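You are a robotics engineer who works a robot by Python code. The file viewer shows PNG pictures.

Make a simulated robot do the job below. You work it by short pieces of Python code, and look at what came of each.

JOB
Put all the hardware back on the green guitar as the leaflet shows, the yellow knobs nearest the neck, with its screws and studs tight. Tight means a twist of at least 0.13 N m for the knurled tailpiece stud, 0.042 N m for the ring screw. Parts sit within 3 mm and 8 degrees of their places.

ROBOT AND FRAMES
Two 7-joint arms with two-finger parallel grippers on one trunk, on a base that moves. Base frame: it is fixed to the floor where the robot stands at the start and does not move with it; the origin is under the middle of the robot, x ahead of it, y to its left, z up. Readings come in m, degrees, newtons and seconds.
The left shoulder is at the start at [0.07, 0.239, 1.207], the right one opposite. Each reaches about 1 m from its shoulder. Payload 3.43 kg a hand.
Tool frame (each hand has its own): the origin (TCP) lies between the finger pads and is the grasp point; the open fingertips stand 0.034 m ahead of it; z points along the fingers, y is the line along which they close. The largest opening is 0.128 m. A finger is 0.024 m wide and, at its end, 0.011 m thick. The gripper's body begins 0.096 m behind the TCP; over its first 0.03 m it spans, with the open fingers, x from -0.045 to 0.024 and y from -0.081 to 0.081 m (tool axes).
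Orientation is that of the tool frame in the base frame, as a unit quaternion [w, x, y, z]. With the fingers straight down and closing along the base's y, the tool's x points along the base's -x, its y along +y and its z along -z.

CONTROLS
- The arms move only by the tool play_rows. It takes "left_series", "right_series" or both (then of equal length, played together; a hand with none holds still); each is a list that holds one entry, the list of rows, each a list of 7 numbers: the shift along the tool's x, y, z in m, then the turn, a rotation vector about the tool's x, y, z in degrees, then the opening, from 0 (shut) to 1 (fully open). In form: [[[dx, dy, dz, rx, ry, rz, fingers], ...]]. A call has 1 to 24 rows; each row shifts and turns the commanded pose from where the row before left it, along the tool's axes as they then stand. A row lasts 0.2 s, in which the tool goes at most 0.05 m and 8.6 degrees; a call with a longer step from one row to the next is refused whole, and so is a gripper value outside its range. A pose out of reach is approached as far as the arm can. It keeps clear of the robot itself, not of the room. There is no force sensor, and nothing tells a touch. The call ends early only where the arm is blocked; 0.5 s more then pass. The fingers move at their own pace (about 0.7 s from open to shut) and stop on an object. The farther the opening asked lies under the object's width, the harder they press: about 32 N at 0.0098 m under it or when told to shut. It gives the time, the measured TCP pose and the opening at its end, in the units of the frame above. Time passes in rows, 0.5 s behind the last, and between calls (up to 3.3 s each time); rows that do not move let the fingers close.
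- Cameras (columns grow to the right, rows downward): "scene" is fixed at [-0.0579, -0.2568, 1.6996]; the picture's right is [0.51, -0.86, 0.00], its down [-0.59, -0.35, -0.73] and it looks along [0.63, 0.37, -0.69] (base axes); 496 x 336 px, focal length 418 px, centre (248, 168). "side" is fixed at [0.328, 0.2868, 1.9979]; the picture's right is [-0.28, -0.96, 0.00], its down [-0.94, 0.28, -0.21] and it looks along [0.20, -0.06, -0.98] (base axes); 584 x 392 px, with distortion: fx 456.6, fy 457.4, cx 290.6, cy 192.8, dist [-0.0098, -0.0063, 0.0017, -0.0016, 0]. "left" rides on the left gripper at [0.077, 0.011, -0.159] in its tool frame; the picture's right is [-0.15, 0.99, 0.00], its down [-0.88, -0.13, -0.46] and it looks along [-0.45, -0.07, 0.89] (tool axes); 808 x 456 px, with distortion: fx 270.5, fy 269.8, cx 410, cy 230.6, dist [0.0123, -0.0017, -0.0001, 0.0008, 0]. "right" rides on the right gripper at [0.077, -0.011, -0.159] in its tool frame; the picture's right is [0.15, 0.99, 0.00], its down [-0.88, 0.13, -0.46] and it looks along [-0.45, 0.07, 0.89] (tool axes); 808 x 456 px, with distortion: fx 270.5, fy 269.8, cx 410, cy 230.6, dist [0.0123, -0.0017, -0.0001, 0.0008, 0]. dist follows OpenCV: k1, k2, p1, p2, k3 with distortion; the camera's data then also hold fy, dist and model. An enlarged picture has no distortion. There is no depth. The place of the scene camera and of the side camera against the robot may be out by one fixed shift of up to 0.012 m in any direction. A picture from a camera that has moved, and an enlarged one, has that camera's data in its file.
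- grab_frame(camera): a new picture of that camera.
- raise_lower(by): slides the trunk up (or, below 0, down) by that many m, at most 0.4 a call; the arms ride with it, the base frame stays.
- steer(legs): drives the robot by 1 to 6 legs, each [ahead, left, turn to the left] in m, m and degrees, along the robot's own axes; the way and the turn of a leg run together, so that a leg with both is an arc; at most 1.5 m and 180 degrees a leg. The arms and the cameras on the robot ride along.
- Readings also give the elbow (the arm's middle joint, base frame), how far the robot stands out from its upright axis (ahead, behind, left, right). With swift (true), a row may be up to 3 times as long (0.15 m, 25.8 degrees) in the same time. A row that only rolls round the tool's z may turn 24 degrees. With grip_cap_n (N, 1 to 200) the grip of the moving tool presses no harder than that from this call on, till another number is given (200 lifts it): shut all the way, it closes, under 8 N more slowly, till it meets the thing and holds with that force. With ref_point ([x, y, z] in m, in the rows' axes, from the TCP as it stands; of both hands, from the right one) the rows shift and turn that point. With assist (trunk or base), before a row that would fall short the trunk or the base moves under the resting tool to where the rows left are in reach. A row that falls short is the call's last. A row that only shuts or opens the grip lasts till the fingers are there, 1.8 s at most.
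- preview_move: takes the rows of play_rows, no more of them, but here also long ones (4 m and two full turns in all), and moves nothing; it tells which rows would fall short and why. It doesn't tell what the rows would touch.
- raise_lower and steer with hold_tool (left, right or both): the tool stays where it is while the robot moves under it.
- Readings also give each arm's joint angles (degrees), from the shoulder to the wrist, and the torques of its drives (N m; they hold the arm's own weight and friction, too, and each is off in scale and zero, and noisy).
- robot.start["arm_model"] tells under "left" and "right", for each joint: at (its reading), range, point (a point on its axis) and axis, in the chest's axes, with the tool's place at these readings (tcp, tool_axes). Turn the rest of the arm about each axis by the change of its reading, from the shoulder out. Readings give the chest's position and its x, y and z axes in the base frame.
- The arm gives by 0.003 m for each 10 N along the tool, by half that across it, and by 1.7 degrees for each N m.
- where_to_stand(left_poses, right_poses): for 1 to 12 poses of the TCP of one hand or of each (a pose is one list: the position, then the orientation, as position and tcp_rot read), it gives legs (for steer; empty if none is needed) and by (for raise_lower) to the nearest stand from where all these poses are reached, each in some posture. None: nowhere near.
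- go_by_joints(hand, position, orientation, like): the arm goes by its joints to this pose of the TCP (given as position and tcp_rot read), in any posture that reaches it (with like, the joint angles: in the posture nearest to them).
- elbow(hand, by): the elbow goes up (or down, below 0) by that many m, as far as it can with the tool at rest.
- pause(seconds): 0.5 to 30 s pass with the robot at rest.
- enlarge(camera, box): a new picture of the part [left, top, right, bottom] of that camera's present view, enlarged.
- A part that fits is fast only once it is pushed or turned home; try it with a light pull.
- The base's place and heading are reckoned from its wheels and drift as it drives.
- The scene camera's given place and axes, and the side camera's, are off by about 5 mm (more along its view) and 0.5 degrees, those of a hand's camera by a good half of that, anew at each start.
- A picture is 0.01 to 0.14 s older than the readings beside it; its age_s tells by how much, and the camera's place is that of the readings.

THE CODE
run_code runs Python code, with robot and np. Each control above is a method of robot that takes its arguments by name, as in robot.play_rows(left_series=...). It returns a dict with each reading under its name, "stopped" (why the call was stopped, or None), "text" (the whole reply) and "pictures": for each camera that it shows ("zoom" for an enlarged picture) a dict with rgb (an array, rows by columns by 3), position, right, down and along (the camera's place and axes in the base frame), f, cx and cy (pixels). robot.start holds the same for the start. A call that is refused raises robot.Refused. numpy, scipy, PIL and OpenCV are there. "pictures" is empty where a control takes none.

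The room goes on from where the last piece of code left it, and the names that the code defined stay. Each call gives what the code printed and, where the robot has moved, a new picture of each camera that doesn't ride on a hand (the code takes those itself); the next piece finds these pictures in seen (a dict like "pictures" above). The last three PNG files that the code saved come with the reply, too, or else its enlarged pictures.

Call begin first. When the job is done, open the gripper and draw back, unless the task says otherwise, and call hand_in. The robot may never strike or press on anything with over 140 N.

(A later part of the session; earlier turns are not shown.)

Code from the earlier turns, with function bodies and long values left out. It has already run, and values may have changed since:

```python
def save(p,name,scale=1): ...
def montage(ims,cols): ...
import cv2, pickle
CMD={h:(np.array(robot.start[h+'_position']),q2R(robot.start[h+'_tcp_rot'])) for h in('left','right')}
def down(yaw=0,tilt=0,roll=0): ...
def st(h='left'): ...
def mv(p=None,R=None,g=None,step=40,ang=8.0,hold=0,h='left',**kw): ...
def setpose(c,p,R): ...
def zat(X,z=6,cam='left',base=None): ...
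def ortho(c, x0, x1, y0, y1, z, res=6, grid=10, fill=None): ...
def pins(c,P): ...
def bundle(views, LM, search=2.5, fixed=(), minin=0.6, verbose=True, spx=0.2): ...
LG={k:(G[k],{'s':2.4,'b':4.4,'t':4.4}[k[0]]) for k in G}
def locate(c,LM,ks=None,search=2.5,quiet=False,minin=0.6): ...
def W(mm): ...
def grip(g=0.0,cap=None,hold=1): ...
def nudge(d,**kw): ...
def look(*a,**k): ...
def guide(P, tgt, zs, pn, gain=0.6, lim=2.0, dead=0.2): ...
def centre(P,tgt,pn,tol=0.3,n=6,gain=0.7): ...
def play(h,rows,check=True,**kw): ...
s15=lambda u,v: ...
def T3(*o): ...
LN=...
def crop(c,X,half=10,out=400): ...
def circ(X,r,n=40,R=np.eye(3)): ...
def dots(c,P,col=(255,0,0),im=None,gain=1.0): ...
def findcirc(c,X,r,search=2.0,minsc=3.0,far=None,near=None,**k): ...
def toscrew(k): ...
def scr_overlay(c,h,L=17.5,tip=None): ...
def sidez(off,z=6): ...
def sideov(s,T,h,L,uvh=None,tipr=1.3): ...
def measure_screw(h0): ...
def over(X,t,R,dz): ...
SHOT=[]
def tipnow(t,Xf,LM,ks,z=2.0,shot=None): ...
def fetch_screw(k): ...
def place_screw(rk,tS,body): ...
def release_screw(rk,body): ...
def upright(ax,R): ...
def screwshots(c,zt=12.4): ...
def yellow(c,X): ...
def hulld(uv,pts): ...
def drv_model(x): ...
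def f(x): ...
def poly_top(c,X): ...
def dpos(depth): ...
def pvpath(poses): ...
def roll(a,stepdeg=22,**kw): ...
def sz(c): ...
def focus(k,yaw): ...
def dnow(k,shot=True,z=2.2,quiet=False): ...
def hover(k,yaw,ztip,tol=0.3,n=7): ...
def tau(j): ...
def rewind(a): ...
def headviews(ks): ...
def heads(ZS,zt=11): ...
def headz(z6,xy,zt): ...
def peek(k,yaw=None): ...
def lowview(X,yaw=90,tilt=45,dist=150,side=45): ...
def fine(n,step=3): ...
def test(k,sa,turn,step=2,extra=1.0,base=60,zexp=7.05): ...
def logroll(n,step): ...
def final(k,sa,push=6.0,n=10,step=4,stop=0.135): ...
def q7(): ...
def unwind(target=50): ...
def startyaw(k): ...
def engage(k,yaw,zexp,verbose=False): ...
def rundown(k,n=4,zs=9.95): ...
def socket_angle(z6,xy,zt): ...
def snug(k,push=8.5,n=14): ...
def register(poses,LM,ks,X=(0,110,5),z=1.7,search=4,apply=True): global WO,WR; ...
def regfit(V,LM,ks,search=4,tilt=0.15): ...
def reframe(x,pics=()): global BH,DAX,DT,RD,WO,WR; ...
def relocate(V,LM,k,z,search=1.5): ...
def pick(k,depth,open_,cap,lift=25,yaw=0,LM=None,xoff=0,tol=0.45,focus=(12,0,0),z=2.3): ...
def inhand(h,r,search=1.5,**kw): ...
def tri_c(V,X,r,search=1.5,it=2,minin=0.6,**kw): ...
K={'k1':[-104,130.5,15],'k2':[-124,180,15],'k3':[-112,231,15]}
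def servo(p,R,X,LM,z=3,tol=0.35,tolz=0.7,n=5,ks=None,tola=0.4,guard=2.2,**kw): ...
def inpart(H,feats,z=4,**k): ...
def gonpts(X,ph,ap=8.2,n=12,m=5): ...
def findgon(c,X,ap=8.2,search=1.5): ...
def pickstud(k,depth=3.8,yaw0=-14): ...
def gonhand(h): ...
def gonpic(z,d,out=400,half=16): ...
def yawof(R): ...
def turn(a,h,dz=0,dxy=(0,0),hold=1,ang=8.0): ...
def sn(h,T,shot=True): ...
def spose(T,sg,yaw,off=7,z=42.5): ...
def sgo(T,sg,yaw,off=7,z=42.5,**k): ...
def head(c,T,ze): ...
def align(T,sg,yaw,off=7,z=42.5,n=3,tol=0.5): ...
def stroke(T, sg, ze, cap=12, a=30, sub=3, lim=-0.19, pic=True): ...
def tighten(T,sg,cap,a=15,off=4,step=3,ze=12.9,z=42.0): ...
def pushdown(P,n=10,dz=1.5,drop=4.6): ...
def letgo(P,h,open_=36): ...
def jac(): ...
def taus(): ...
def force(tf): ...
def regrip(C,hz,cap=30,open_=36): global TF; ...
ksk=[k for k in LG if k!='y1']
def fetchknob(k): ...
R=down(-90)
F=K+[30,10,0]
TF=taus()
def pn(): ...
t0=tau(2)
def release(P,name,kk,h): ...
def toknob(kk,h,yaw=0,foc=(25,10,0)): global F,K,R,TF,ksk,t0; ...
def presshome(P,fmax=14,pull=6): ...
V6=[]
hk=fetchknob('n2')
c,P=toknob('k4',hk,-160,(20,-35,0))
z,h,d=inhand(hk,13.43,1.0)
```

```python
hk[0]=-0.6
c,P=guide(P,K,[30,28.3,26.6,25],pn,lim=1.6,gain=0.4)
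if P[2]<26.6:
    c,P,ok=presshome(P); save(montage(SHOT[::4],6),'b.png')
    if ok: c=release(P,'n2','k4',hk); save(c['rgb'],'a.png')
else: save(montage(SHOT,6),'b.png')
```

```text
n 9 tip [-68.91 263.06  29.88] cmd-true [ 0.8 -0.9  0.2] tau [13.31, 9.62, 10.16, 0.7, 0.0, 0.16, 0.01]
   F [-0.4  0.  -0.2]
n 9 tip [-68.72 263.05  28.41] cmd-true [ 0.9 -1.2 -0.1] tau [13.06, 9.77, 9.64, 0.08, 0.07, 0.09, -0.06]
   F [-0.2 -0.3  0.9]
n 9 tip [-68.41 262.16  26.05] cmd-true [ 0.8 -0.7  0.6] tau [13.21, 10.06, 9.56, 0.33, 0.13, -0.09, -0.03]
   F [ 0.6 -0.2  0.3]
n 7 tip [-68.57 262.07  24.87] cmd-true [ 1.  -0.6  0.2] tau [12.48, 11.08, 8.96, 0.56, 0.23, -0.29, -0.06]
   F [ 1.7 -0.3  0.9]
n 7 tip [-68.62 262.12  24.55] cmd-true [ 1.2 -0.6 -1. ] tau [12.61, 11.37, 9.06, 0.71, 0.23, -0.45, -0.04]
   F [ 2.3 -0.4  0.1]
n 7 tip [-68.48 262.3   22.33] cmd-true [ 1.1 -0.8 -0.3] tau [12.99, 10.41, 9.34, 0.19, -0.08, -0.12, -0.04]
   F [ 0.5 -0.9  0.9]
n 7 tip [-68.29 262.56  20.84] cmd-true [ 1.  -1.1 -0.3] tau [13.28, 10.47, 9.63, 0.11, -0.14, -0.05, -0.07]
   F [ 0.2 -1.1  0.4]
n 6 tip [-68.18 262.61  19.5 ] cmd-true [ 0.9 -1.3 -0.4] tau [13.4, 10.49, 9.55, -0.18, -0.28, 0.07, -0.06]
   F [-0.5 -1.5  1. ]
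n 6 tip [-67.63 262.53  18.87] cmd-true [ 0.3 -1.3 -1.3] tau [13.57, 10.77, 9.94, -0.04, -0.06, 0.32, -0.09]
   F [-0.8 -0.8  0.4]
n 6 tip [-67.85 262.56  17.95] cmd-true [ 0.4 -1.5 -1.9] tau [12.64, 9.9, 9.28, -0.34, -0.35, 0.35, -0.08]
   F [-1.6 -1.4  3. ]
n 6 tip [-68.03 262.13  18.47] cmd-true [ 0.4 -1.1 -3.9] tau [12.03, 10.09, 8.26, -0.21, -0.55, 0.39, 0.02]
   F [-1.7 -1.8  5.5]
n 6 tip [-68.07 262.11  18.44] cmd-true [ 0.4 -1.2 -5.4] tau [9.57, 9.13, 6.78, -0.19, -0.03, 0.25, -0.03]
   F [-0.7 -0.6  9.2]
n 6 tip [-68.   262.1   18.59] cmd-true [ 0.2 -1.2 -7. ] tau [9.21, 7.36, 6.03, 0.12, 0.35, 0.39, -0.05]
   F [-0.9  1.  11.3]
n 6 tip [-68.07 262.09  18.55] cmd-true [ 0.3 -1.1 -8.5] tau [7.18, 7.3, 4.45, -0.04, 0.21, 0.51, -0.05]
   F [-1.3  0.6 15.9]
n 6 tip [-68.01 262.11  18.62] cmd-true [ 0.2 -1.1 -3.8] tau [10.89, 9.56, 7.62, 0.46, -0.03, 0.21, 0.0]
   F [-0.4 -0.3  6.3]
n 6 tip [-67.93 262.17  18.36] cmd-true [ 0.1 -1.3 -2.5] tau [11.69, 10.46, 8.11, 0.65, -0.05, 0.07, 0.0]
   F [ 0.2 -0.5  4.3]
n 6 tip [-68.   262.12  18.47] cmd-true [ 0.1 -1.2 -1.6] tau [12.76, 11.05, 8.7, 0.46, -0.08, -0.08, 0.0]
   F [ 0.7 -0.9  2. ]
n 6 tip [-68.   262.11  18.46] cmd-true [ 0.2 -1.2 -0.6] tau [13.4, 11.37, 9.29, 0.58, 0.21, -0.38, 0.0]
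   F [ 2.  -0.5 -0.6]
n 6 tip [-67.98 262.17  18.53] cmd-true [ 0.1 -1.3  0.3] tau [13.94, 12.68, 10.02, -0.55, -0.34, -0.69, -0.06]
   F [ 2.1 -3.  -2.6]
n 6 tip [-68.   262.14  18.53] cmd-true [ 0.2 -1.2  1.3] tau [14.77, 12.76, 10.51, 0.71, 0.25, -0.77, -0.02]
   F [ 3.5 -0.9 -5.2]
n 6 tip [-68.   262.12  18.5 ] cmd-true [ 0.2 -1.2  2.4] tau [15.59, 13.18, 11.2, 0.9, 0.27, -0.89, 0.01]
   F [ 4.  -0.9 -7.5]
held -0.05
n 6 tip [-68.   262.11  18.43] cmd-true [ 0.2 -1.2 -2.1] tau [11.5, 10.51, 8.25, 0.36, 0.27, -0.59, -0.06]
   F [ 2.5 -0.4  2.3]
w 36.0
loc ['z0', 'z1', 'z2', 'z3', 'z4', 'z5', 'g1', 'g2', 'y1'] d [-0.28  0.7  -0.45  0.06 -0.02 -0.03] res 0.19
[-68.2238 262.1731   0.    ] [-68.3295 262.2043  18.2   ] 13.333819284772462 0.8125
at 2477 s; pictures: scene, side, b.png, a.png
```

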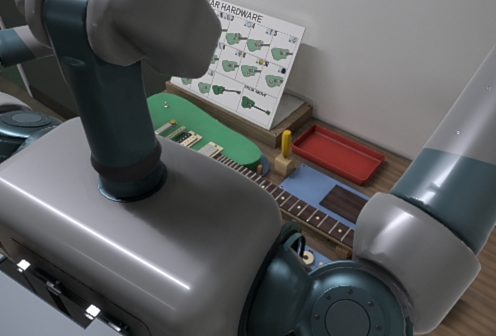

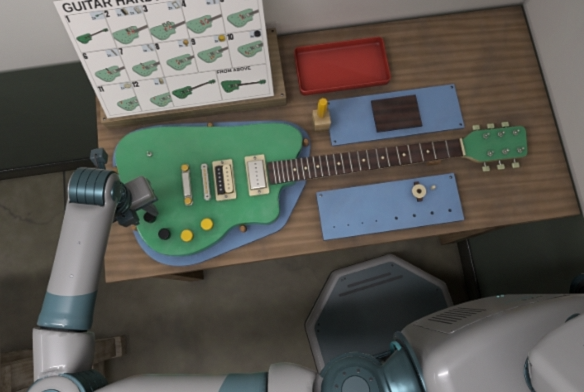

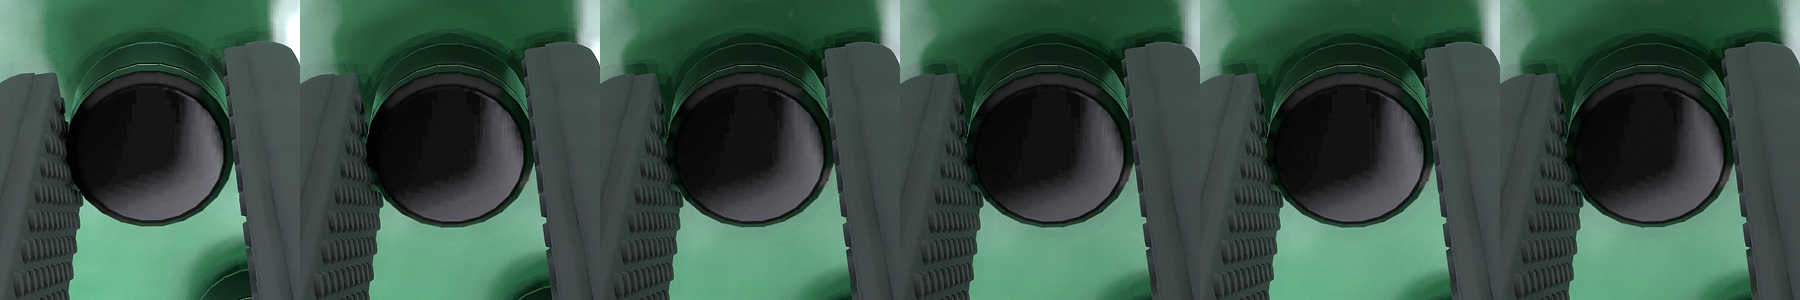

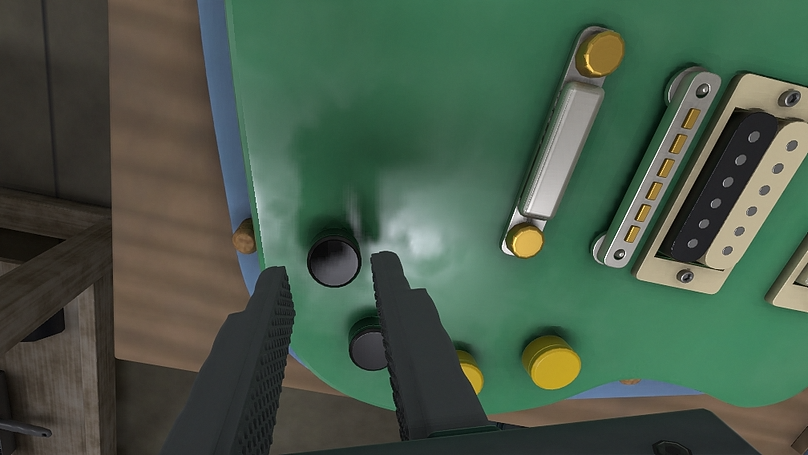

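```python
mv([-50,250,100],down(-120),step=25)
V7=[]; Z7=[]; SW=LG['sw'][0].copy()
for p,yaw,X in [([70,240,75],-100,[45,215,0]),([85,245,75],-25,[50,220,0]),([75,235,75],50,[50,215,0])]:
    mv(p,down(yaw),g=W(100),hold=2); c=look(np.array(X,float),LG,1.5); V7.append(c)
    z6=zat(SW-[0,0,8],6); setpose(z6,*c['T']); Z7.append(z6)
top=tri_c(Z7,SW,1.3,1.0,sign=-1)
for r,zz in [(6,3),(4,5)]: tri_c(Z7,[SW[0],SW[1],zz],r,1.2,far=100,minin=0.4)
ims=[]
for z6 in Z7:
    cc=crop(z6,SW-[0,0,10],13,450); im=np.clip(cc['rgb']*1.5,0,255).astype(np.uint8)
    for r,zz in [(6,0),(6,3),(1.3,top[2]),(2,18)]:
        for u in pins(cc,circ([top[0],top[1],zz],r,20)): cv2.circle(im,(int(round(u[0])),int(round(u[1]))),1,(255,0,0),-1)
    ims.append(im)
save(montage(ims,3),'a.png'); save(montage([c['rgb'] for c in V7],2),'b.png')
```

```text
loc ['n1', 'n2'] d [ 1.02  1.16  0.06 -0.01  0.02 -0.04] res 0.45
loc ['pm0', 'pm2', 'pm5', 'z0', 'z1', 'z2', 'z3', 'z4', 'z5', 'd0', 'g1', 'g2'] d [ 0.46  0.95 -0.06 -0.08  0.02  0.02] res 0.76
loc ['sw', 'g2', 'n2'] d [-0.03 -0.07 -0.95 -0.03 -0.18 -0.04] res 0.78
n 3 [ 90.63 254.03  19.39] r [1.04 1.21 1.23] res 4.21
n 3 [ 90.7  253.95   3.76] r [5.14 5.97 5.93] res 10.44
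n 3 [ 91.13 253.65   4.57] r [4.18 4.5  3.96] res 8.97
at 2486 s; pictures: scene, side, a.png, b.png
```

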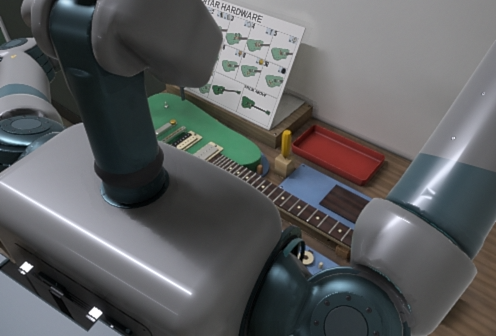

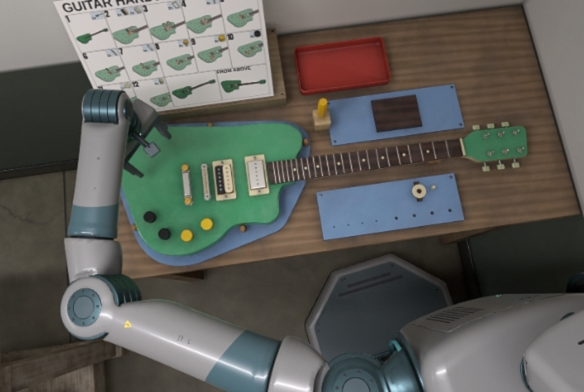

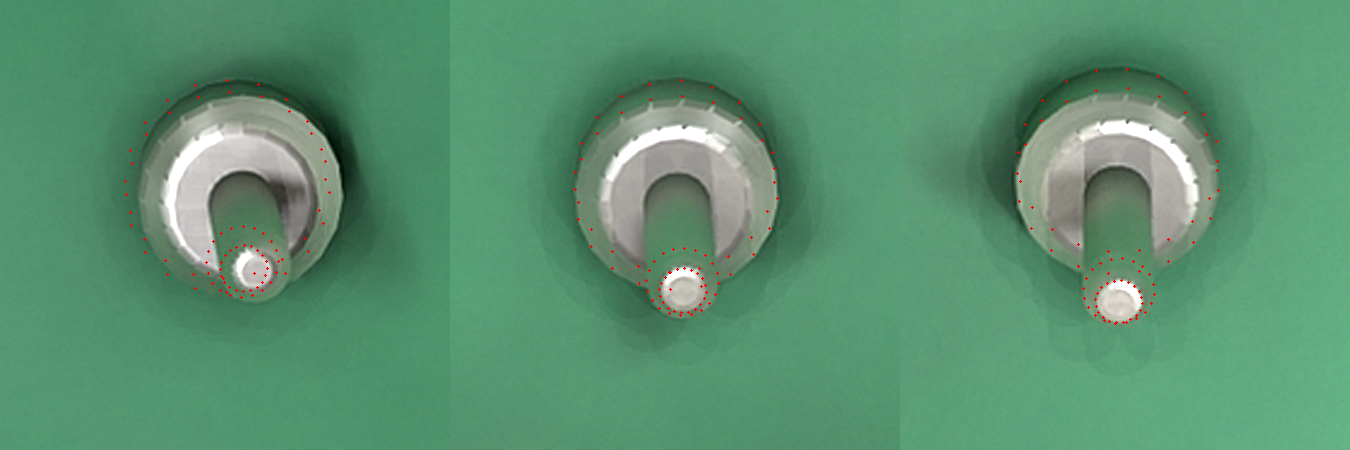

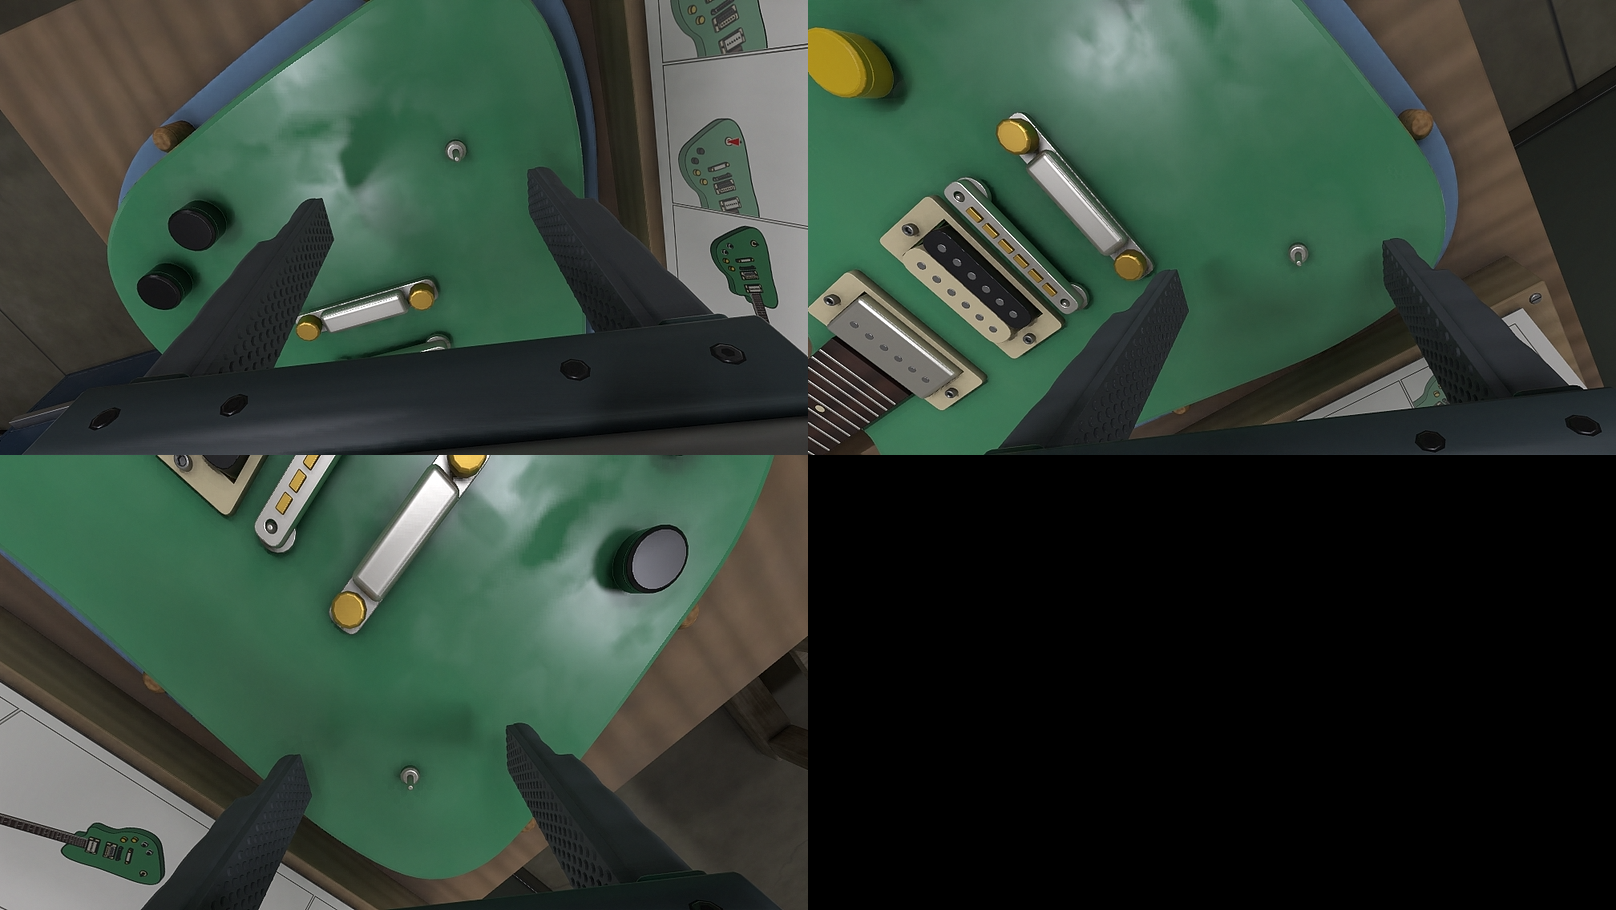

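```python
_findcirc=findcirc
def findcirc(c,X,r,search=2.0,gon=False,**k):
    if not gon: return _findcirc(c,X,r,search,**k)
    H_,W_=c['rgb'].shape[:2]; uv=pins(c,X)
    if not(25<uv[0]<W_-25 and 25<uv[1]<H_-25): return None
    d=findgon(c,X,search=min(search,1.8))
    return dict(uv=pins(c,d['C']),C=d['C'],r=r,inl=0.9,sc=d['sc']) if d['sc']>4.3 else None
LG['u1']=(np.array([-40.97,169.97,13.5]),8.2,dict(gon=True)); LG['u2']=(np.array([40.97,170.0,13.5]),8.2,dict(gon=True))
LG['n2']=(np.array([-68.2,262.15,18.9]),13.4)
for c,z6 in zip(V7,Z7):
    setpose(c,*c['T0']); c['nm']=locate(c,LG,[k for k in LG if k!='sw']); setpose(z6,*c['T'])
top=tri_c(Z7,SW,1.3,1.0,sign=-1); tri_c(Z7,[top[0],top[1],3],5.9,1.0,far=110,minin=0.4,rtol=0.03)
mv([40,200,150],down(0),g=W(50),step=30); mv([-90,-100,150],down(0)); mv([-88,-400,70],down(0),hold=2)
c=look(np.array([-95,-400,-28.]),LN,2.5); save(c['rgb'],'b.png')
TP=np.array([-82.5,-426.8,-19.7]); z6=zat(TP,6); setpose(z6,*c['T']); save(np.clip(z6['rgb']*1.4,0,255).astype(np.uint8),'a.png'); print(LN['wa'],LN['wao'])
```

```text
loc ['n1', 'n2', 'u1', 'u2'] d [-0.1   0.64 -0.76 -0.02 -0.01 -0.06] res 0.48
loc ['pm0', 'pm2', 'pm5', 'z0', 'z1', 'z2', 'z3', 'z4', 'z5', 'd0', 'g1', 'g2', 'u1', 'u2'] d [ 0.24  0.89 -0.08 -0.06  0.01  0.08] res 1.03
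loc ['g2', 'n2', 'u2'] d [ 0.08 -0.19 -1.33 -0.03 -0.04 -0.11] res 0.81
n 3 [ 90.14 253.72  19.94] r [1.03 1.21 1.23] res 2.79
n 3 [ 90.29 253.63   4.17] r [5.96 5.96 5.91] res 2.52
loc ['wa', 'wao', 'o1', 'o2', 'o3'] d [-0.49 -0.65  0.59 -0.01  0.01 -0.06] res 0.25
(array([ -88.6178, -389.631 ,  -26.0192]), np.float64(6.513371277578009)) (array([ -88.5978, -389.6595,  -26.0658]), np.float64(17.029512539305905))
at 2493 s; pictures: scene, side, b.png, a.png
```

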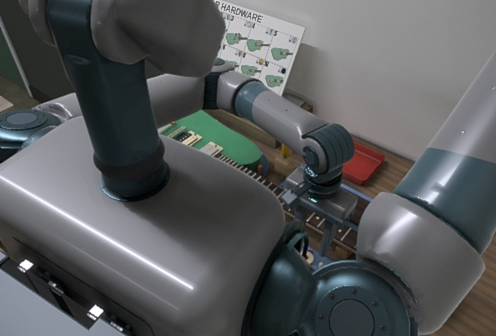

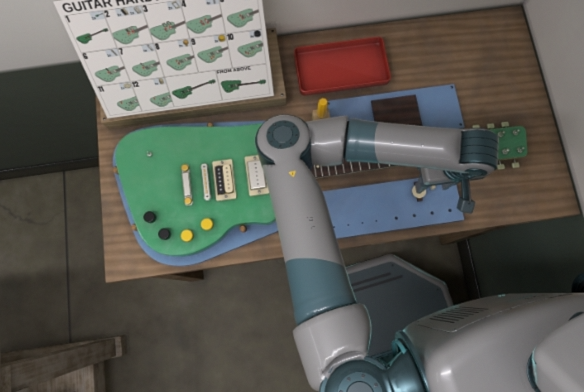

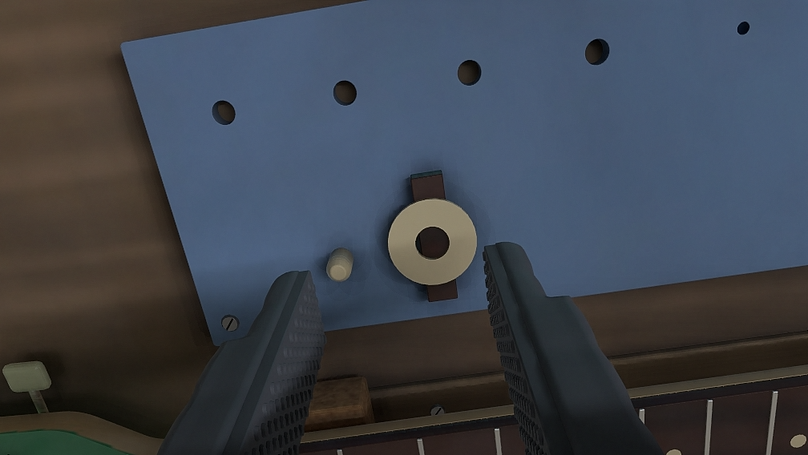

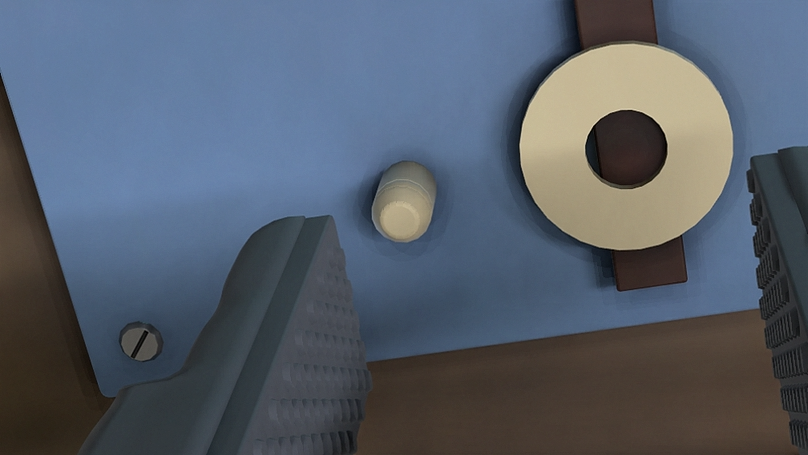

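```python
o=ortho(c,-125,-55,-440,-355,-28,9,5)
def fing(X,yaw,open_):
    R=down(yaw); out=[]
    for s in (1,-1):
        out.append(np.array([X+R@[a,s*b,0] for a,b in [(-12,open_/2),(12,open_/2),(12,open_/2+11),(-12,open_/2+11)]]))
    return out
def opx(P): return np.c_[(-355-P[:,1])*9,(-55-P[:,0])*9].round().astype(np.int32)
for op,col in [(34,(0,255,0)),(40,(255,255,0))]:
    for f in fing(LN['wa'][0],-32,op): cv2.polylines(o,[opx(f)],True,col,1)
d=findcirc(z6,[-85.6,-425.4,-21],4.5,3,far=100,fixr=False); print(d)
d2=findcirc(z6,[-85.6,-425.4,-35.7],4.8,3,near=80); print(d2)
cv2.polylines(o,[opx(circ(d2['C'],4.8))],True,(255,0,0),1)
save(o,'a.png')
```

```text
{'uv': array([400.7168, 213.7664]), 'C': array([ -84.8256, -426.4554,  -21.    ]), 'r': np.float64(4.7552818643855055), 'inl': np.float64(1.0), 'sc': np.float32(7.00522)}
{'uv': array([407.8249, 186.5792]), 'C': array([ -84.3147, -426.7045,  -35.7   ]), 'r': np.float64(4.6448374595399065), 'inl': np.float64(0.9791666666666666), 'sc': np.float32(4.395716)}
at 2493 s; pictures: a.png
```

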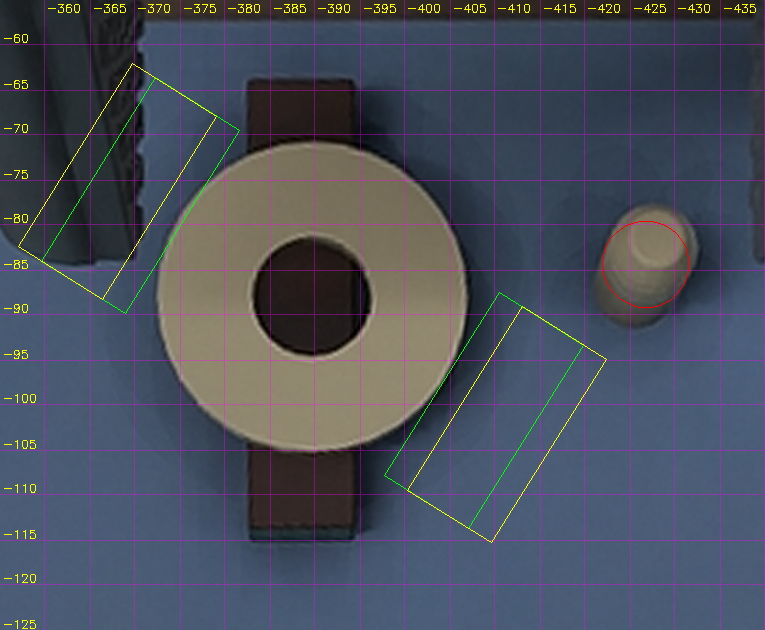

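```python
for k,X,r in [('o4',[-143.65,-459.7,-35.7],4.22)]:
    Xr=LN['o3'][0]+(LN['o3'][0]-LN['o2'][0]); LN['o4']=(Xr,4.22); print(relocate([c],LN,'o4',-35.7))
hw=pick('wao',2.5,40,20,yaw=-30,xoff=-1,focus=(-15,0,0),z=2.2); LN.pop('wa')
z,h,d=inhand(hw,6.5); print(h,d['r'],d['inl']); z,h2,d=inhand(hw,17.03); print(h2,d['r'],d['inl'])
save(z['rgb'],'a.png'); st()
```

```text
(array([-145.61, -458.68,  -35.7 ]), 1)
servo 5 [-4.81  2.58  0.  ] [0.13 0.15 0.11] 8.93
servo 5 [0.06 1.03 0.05] [0.15 0.22 0.05] 9.3
servo 5 [ 0.49 -0.75  0.43] [0.17 0.17 0.09] 9.45
servo 5 [ 0.71 -0.97  0.8 ] [0.14 0.19 0.09] 8.9
servo 5 [ 0.38  0.26 -0.25] [0.12 0.2  0.08] 9.18
servo 5 [ 0.36  0.26 -0.25] [0.15 0.2  0.09] 9.11
h [-0.93 -0.31 31.25] ['wa', 'wao', 'o2', 'o3', 'o4']
w 32.0
[-1.3216  0.0945 31.2489] 6.602699014380369 0.8958333333333334
[-1.3335  0.1256 31.2488] 17.072529739857046 0.7291666666666666
l pos [ -88.7 -389.9   50.1] err [ 0.8 -0.6  0.7] [-0.23  0.04 -0.06] w 32.0 q [ 78   4 -92 118  77 -93  76] tau [22.49, -0.71, 9.56, 1.21, 0.19, -0.05, -0.07]
at 2502 s; pictures: scene, side, a.png
```

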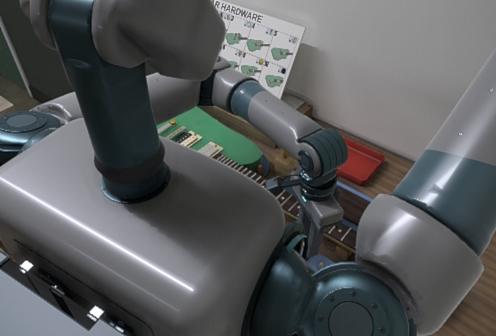

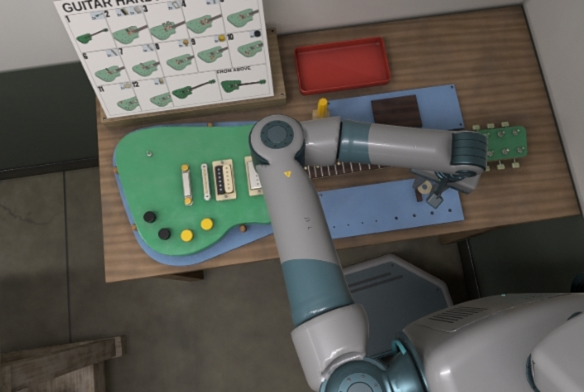

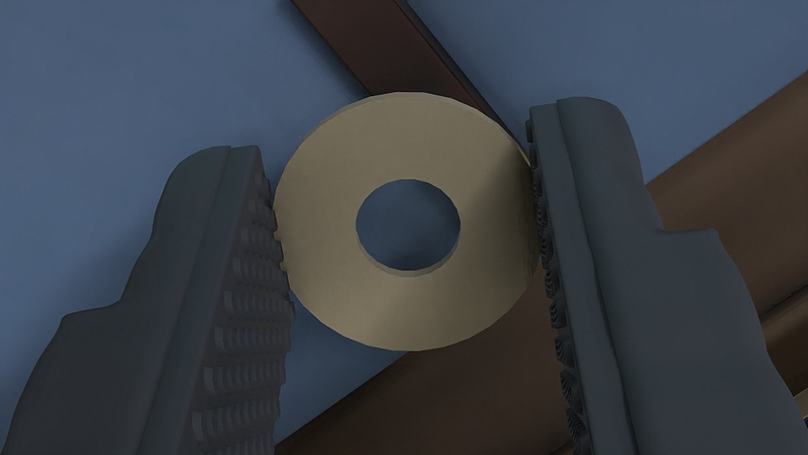

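```python
hw=np.array([-1.33,0.11,31.25]); R=down(-30); K=np.array([90.2,253.8,0]); F=np.array([50,220,0.]); ksk=[k for k in LG if k not in('sw','u1','u2')]
mv([-88,-390,160],down(-15),step=25); mv([-60,-100,160],down(-15)); mv([60,220,140],R); mv(over(K,hw,R,55),R,hold=1,step=25)
c=servo(over(K,hw,R,45),R,F,LG,1.6,tol=0.8,n=3,step=15,ks=ksk); print(c['nm'])
z,h,d=inhand(hw,6.5); print(h,d['r'],d['inl']); setpose(z,*c['T'])
print(findcirc(z,[K[0],K[1],19.9],1.3,1.2,sign=-1), findcirc(z,[K[0],K[1],0],5.9,1.2,near=70,fixr=True,rtol=0))
save(z['rgb'],'b.png')
c=servo(over(K,hw,R,25),R,F,LG,1.6,tol=0.5,tolz=0.8,n=4,step=5,ks=ksk); print(c['nm'])
z,h,d=inhand(hw,6.5); print(h,d['r'],d['inl']); setpose(z,*c['T'])
print(findcirc(z,[K[0],K[1],19.9],1.3,1.2,sign=-1)); save(z['rgb'],'a.png')
```

```text
servo 12 [ 2.23 -0.57  0.63] [-0.1   0.06  0.04] 9.56
servo 12 [ 1.3  -0.93 -0.1 ] [-0.06  0.01  0.06] 9.43
servo 12 [-0.06 -0.37 -0.15] [-0.07  0.    0.05] 9.69
['pm0', 'pm2', 'pm5', 'z0', 'z1', 'z2', 'z3', 'z4', 'z5', 'd0', 'g1', 'g2']
[-1.3999  0.1025 31.25  ] 6.595075444171295 0.8958333333333334
None {'uv': array([410.8738, 121.4214]), 'C': array([ 91.5492, 252.9756,   0.    ]), 'r': 5.9, 'inl': np.float64(0.2708333333333333), 'sc': np.float32(4.492887)}
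servo 11 [-0.51 -0.03 -0.03] [ 0.01 -0.01  0.04] 9.37
servo 11 [-0.57 -0.01 -0.05] [ 0.01 -0.01  0.03] 9.38
servo 11 [-1.    1.02 -0.86] [-0.02  0.03  0.04] 9.54
servo 11 [ 1.91 -0.09  0.53] [-0.05  0.07  0.04] 9.38
['pm0', 'pm2', 'pm5', 'z0', 'z1', 'z2', 'z3', 'z4', 'z5', 'g1', 'g2']
[-1.3946  0.0971 31.25  ] 6.593016820238806 0.8958333333333334
{'uv': array([399.8175, 199.2062]), 'C': array([ 90.3325, 254.1896,  19.9   ]), 'r': np.float64(1.0944935823780062), 'inl': np.float64(0.8125), 'sc': np.float32(8.155134)}
at 2515 s; pictures: scene, side, b.png, a.png
```

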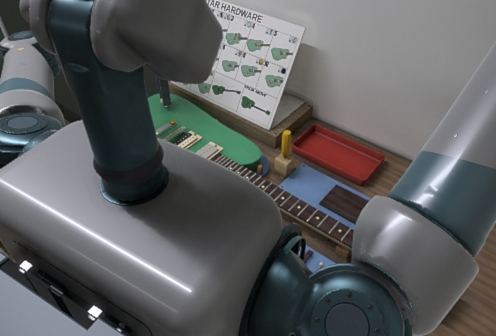

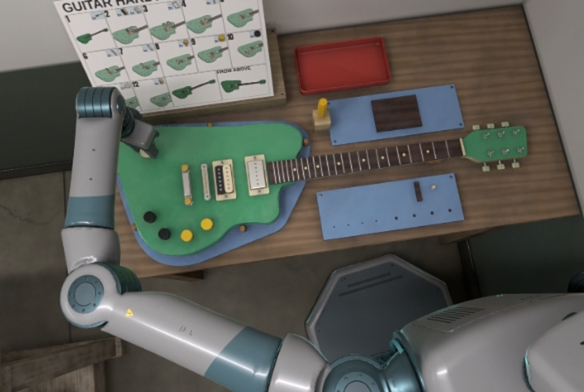

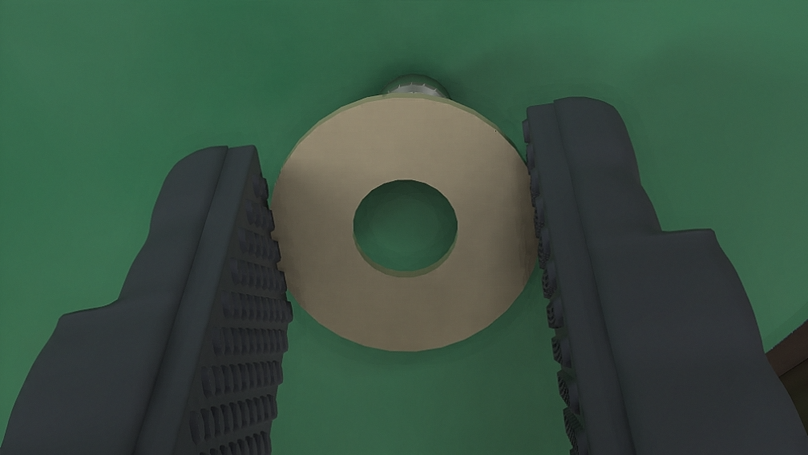

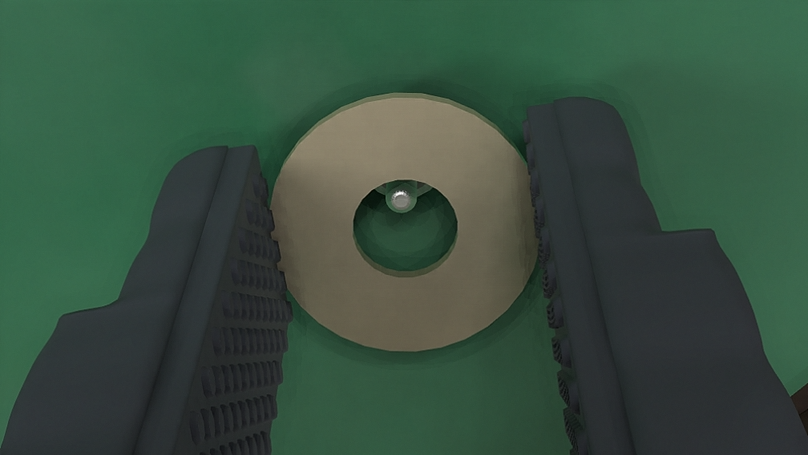

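```python
hw=np.array([-1.39,0.1,31.25]); K=np.array([90.3,254.15,0])
SHOT.clear(); TF=taus()
def pn():
    c,P=tipnow(hw,F,LG,ksk,1.6,shot=(hw,20)); print('   F',force(TF).round(1)); return c,P
c,P=pn(); c,P=centre(P,K,pn,tol=0.8,n=3,gain=0.6)
c,P=guide(P,K,[20,15,10],pn,lim=2.5,gain=0.5)
c,P=centre(P,K,pn,tol=0.4,n=5,gain=0.5)
save(montage(SHOT[-4:],4),'a.png')
```

```text
n 11 tip [ 92.12 253.65  25.53] cmd-true [-1.9  0.1 -0.5] tau [22.82, 6.05, 9.38, 0.88, 0.03, 0.0, 0.0]
   F [-0. -0. -0.]
n 11 tip [ 89.92 253.92  25.41] cmd-true [-0.7  0.1 -0.4] tau [21.94, 5.75, 9.48, 0.92, 0.09, 0.09, -0.01]
   F [-0.3  0.3  0.7]
n 11 tip [ 90.14 253.55  20.09] cmd-true [-0.8  0.6 -0.5] tau [21.96, 5.88, 9.37, 0.96, 0.04, 0.1, 0.0]
   F [-0.4  0.2  0.9]
n 11 tip [ 89.48 254.21  14.55] cmd-true [-0.2  0.3  0. ] tau [22.03, 6.15, 9.26, 0.95, 0.04, 0.11, -0.03]
   F [-0.3  0.1  1. ]
n 10 tip [ 90.19 254.33   9.07] cmd-true [-0.5  0.1  0.5] tau [21.91, 6.24, 9.34, 0.81, 0.01, 0.12, -0.03]
   F [-0.4 -0.1  1. ]
at 2517 s; pictures: scene, side, a.png
```

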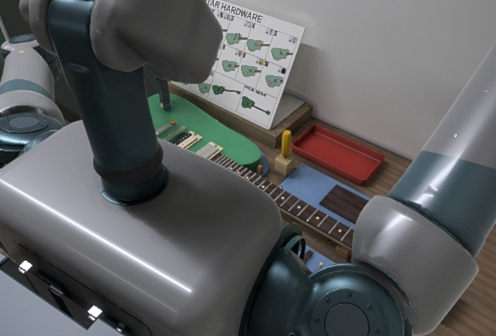

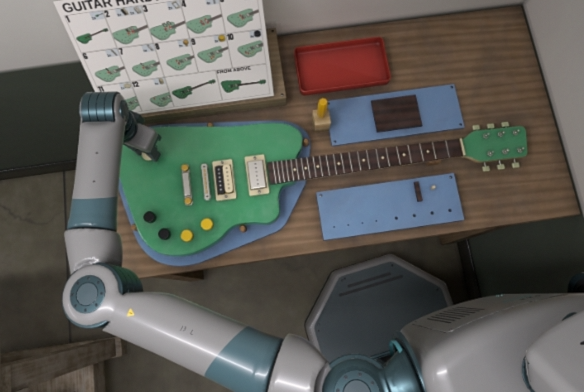

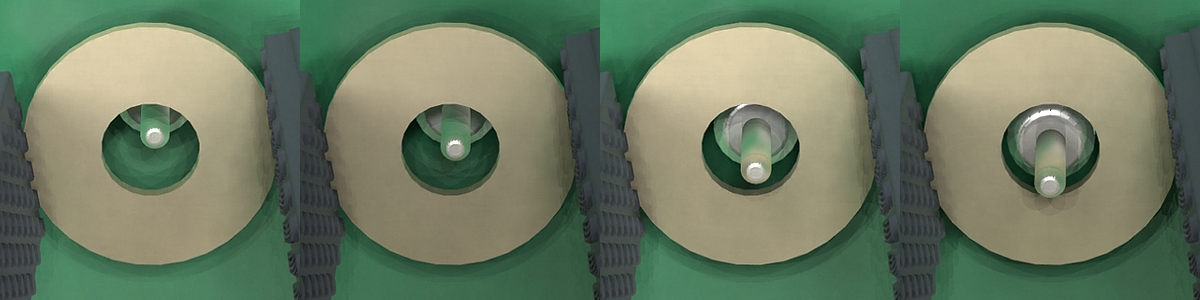

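```python
SHOT.clear()
for i in range(7):
    e=K[:2]-P[:2]; e[np.abs(e)<0.3]=0
    nudge([*(e*0.4),-1.5],step=3); c,P=pn()
    if force(TF)[2]>3.2: break
z,h,d=inhand(hw,17.03,1.0); print(h,d['inl'])
save(montage(SHOT,4),'a.png')
```

```text
n 10 tip [ 91.1  254.68   7.94] cmd-true [-1.4 -0.2  0.1] tau [22.03, 5.95, 9.37, 0.54, 0.12, 0.11, -0.08]
   F [-0.4  0.1  0.9]
n 10 tip [ 90.61 254.77   7.63] cmd-true [-1.2 -0.5 -1. ] tau [21.78, 6.39, 9.32, 1.01, 0.06, 0.13, 0.01]
   F [-0.3  0.1  1. ]
n 10 tip [ 90.24 253.54   5.32] cmd-true [-0.9  0.4 -0.2] tau [21.94, 5.56, 9.2, 0.46, 0.02, 0.13, -0.04]
   F [-0.6 -0.   1.4]
n 10 tip [ 90.17 253.57   4.03] cmd-true [-0.8  0.7 -0.4] tau [21.49, 6.42, 9.02, 1.04, 0.12, -0.02, 0.0]
   F [0.3 0.2 1.4]
n 10 tip [ 89.91 254.02   2.86] cmd-true [-0.6  0.4 -0.8] tau [21.49, 6.53, 9.16, 0.87, 0.07, -0.16, 0.01]
   F [ 0.7 -0.1  0.8]
n 10 tip [ 89.98 254.09   2.89] cmd-true [-0.5  0.4 -2.3] tau [20.5, 5.77, 8.12, 0.09, -0.1, 0.06, -0.1]
   F [-0.5 -0.6  4.1]
[-1.401  0.087 31.25 ] 0.8125
at 2521 s; pictures: scene, side, a.png
```

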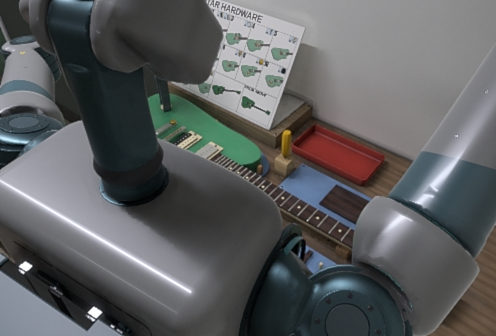

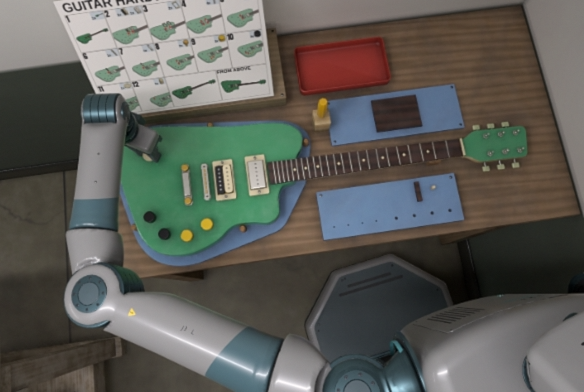

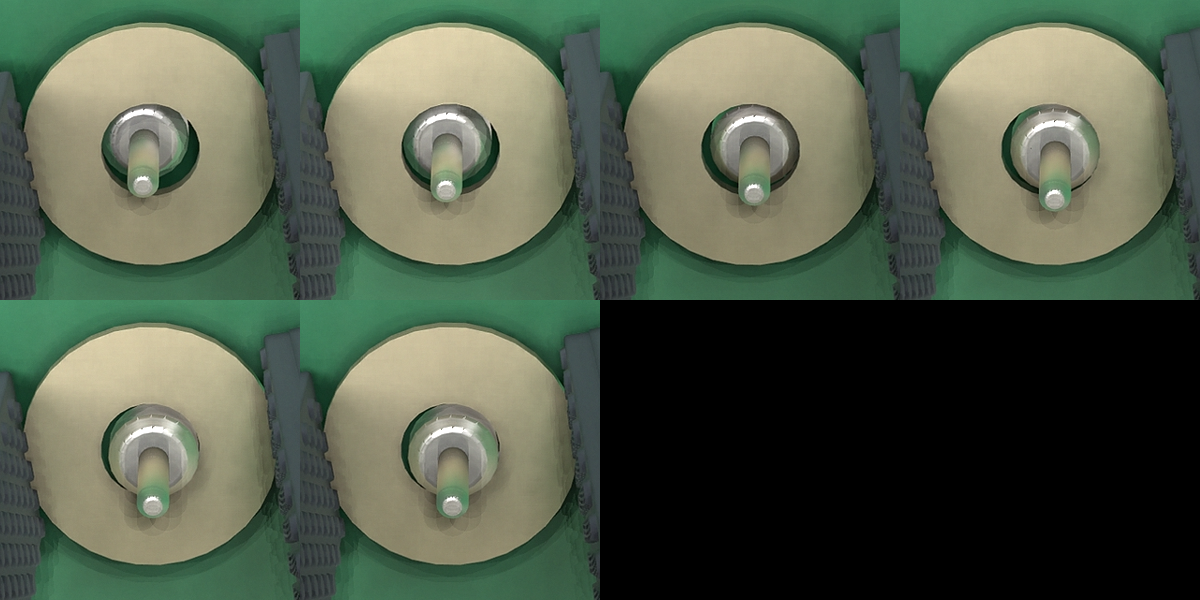

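```python
nudge([0.2,0,1.6]); grip(W(42)); nudge([0,0,22],step=4); nudge([0,0,15],step=10)
LG['wo']=(np.array([90.0,254.1,2.0]),17.03); LG['sw']=(np.array([90.3,254.15,19.9]),1.15,dict(sign=-1))
V8=[]; Z8=[]
for p,yaw,X in [([85,245,75],-25,[50,220,0]),([70,240,75],-100,[45,215,0]),([75,235,75],50,[50,215,0])]:
    mv(p,down(yaw),g=W(100),hold=2); c=look(np.array(X,float),LG,1.5,[k for k in LG if k not in('wo','sw')]); V8.append(c)
    z6=zat(SW-[0,0,12],6); setpose(z6,*c['T']); Z8.append(z6)
bundle(V8,LG,1.5,fixed=[k for k in LG if k not in('wo','sw')])
for c,z6 in zip(V8,Z8): setpose(z6,*c['T'])
wo=tri_c(Z8,LG['wo'][0],17.03,1.0); top=tri_c(Z8,LG['sw'][0],1.15,1.0,sign=-1); col=tri_c(Z8,[top[0],top[1],4],5.9,1.0,far=110,minin=0.4,rtol=0.03)
save(montage([crop(z6,wo+[0,0,3],22,450)['rgb'] for z6 in Z8],3),'a.png')
```

```text
w 42.2
loc ['pm0', 'pm2', 'pm5', 'z0', 'z1', 'z2', 'z3', 'z4', 'z5', 'd0', 'g1', 'g2', 'u1', 'u2'] d [ 0.48  0.06  0.09 -0.02  0.01  0.15] res 0.92
loc ['g2', 'n1', 'n2', 'u1', 'u2'] d [ 0.18  0.34  0.08 -0.05 -0.02 -0.07] res 0.51
loc ['g2', 'u2'] d [ 0.22  0.2   0.32 -0.01  0.    0.05] res 0.28
sw [ 89.83 253.83  18.3 ] r 0.85 n 3 res [0.2 0.2 0. ]
wo [ 89.63 253.81   1.56] r 17.01 n 3 res [0.1 0.1 0.1]
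dv [[0.49, -0.2, 0.07, 0.03, 0.0, 0.14], [0.17, 0.48, 0.12, -0.05, -0.02, -0.03], [0.49, -0.02, -0.57, -0.02, -0.03, -0.04]]
n 3 [ 89.64 253.82   2.32] r [16.96 16.97 16.93] res 0.94
n 3 [ 90.04 253.89  20.15] r [1.19 1.01 1.23] res 0.89
n 2 [ 89.11 254.07   5.46] r [5.63 5.92] res 4.99
at 2533 s; pictures: scene, side, a.png
```

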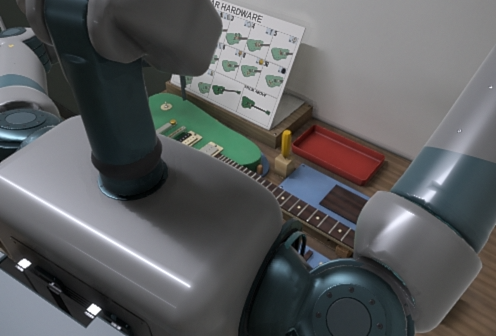

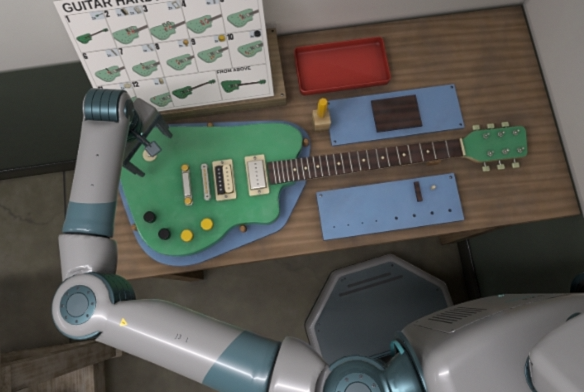

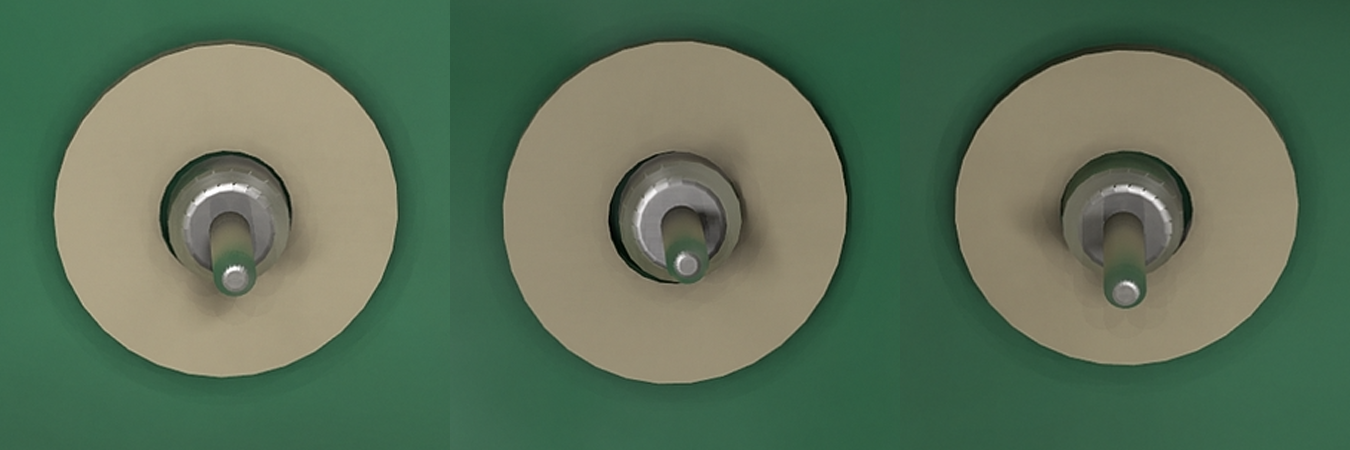

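```python
LG['wo']=(wo.copy(),16.96); LG['sw']=(top.copy(),1.15,dict(sign=-1))
mv([40,200,150],down(0),g=W(60),step=30); mv([-90,-100,150],down(0))
TP=np.array([-84.5,-426.6,-20.]); V9=[]; Z9=[]
for p,yaw in [([-88,-420,55],-30),([-88,-420,55],50),([-88,-420,55],-100)]:
    mv(p,down(yaw),hold=2); c=look(np.array([-115,-410,-30.]),LN,2.0); V9.append(c)
    z6=zat(TP-[0,0,6],6); setpose(z6,*c['T']); Z9.append(z6)
a=tri_c(Z9,TP-[0,0,1.5],4.7,1.2,far=100,minin=0.5,rtol=0.03); b=tri_c(Z9,TP-[0,0,15.7],4.7,1.2,near=80,minin=0.5,fixr=True,rtol=0); t=tri_c(Z9,TP,3.0,1.0,minin=0.4)
ims=[]
for z6 in Z9:
    cc=crop(z6,TP-[0,0,7],11,450); im=np.clip(cc['rgb']*1.5,0,255).astype(np.uint8)
    for X,r in [(a,4.7),(b,4.7),(t,3.0)]:
        for u in pins(cc,circ(X,r,20)): cv2.circle(im,(int(round(u[0])),int(round(u[1]))),1,(255,0,0),-1)
    ims.append(im)
save(montage(ims,3),'a.png')
```

```text
loc ['o1', 'o2', 'o3', 'o4'] d [ 0.19  0.79 -0.12  0.   -0.01 -0.03] res 0.11
loc ['o1', 'o2', 'o3', 'o4'] d [ 0.49  0.2   0.11  0.   -0.01 -0.01] res 0.1
loc ['o1', 'o2', 'o3', 'o4'] d [-0.45 -0.04 -0.2   0.02  0.01  0.1 ] res 0.25
n 3 [ -84.34 -426.71  -22.28] r [4.78 4.73 4.75] res 1.05
n 3 [ -84.33 -426.78  -35.28] r [4.7 4.7 4.7] res 1.18
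n 2 [ -84.22 -426.7   -19.69] r [3.14 3.15] res 0.49
at 2548 s; pictures: scene, side, a.png
```

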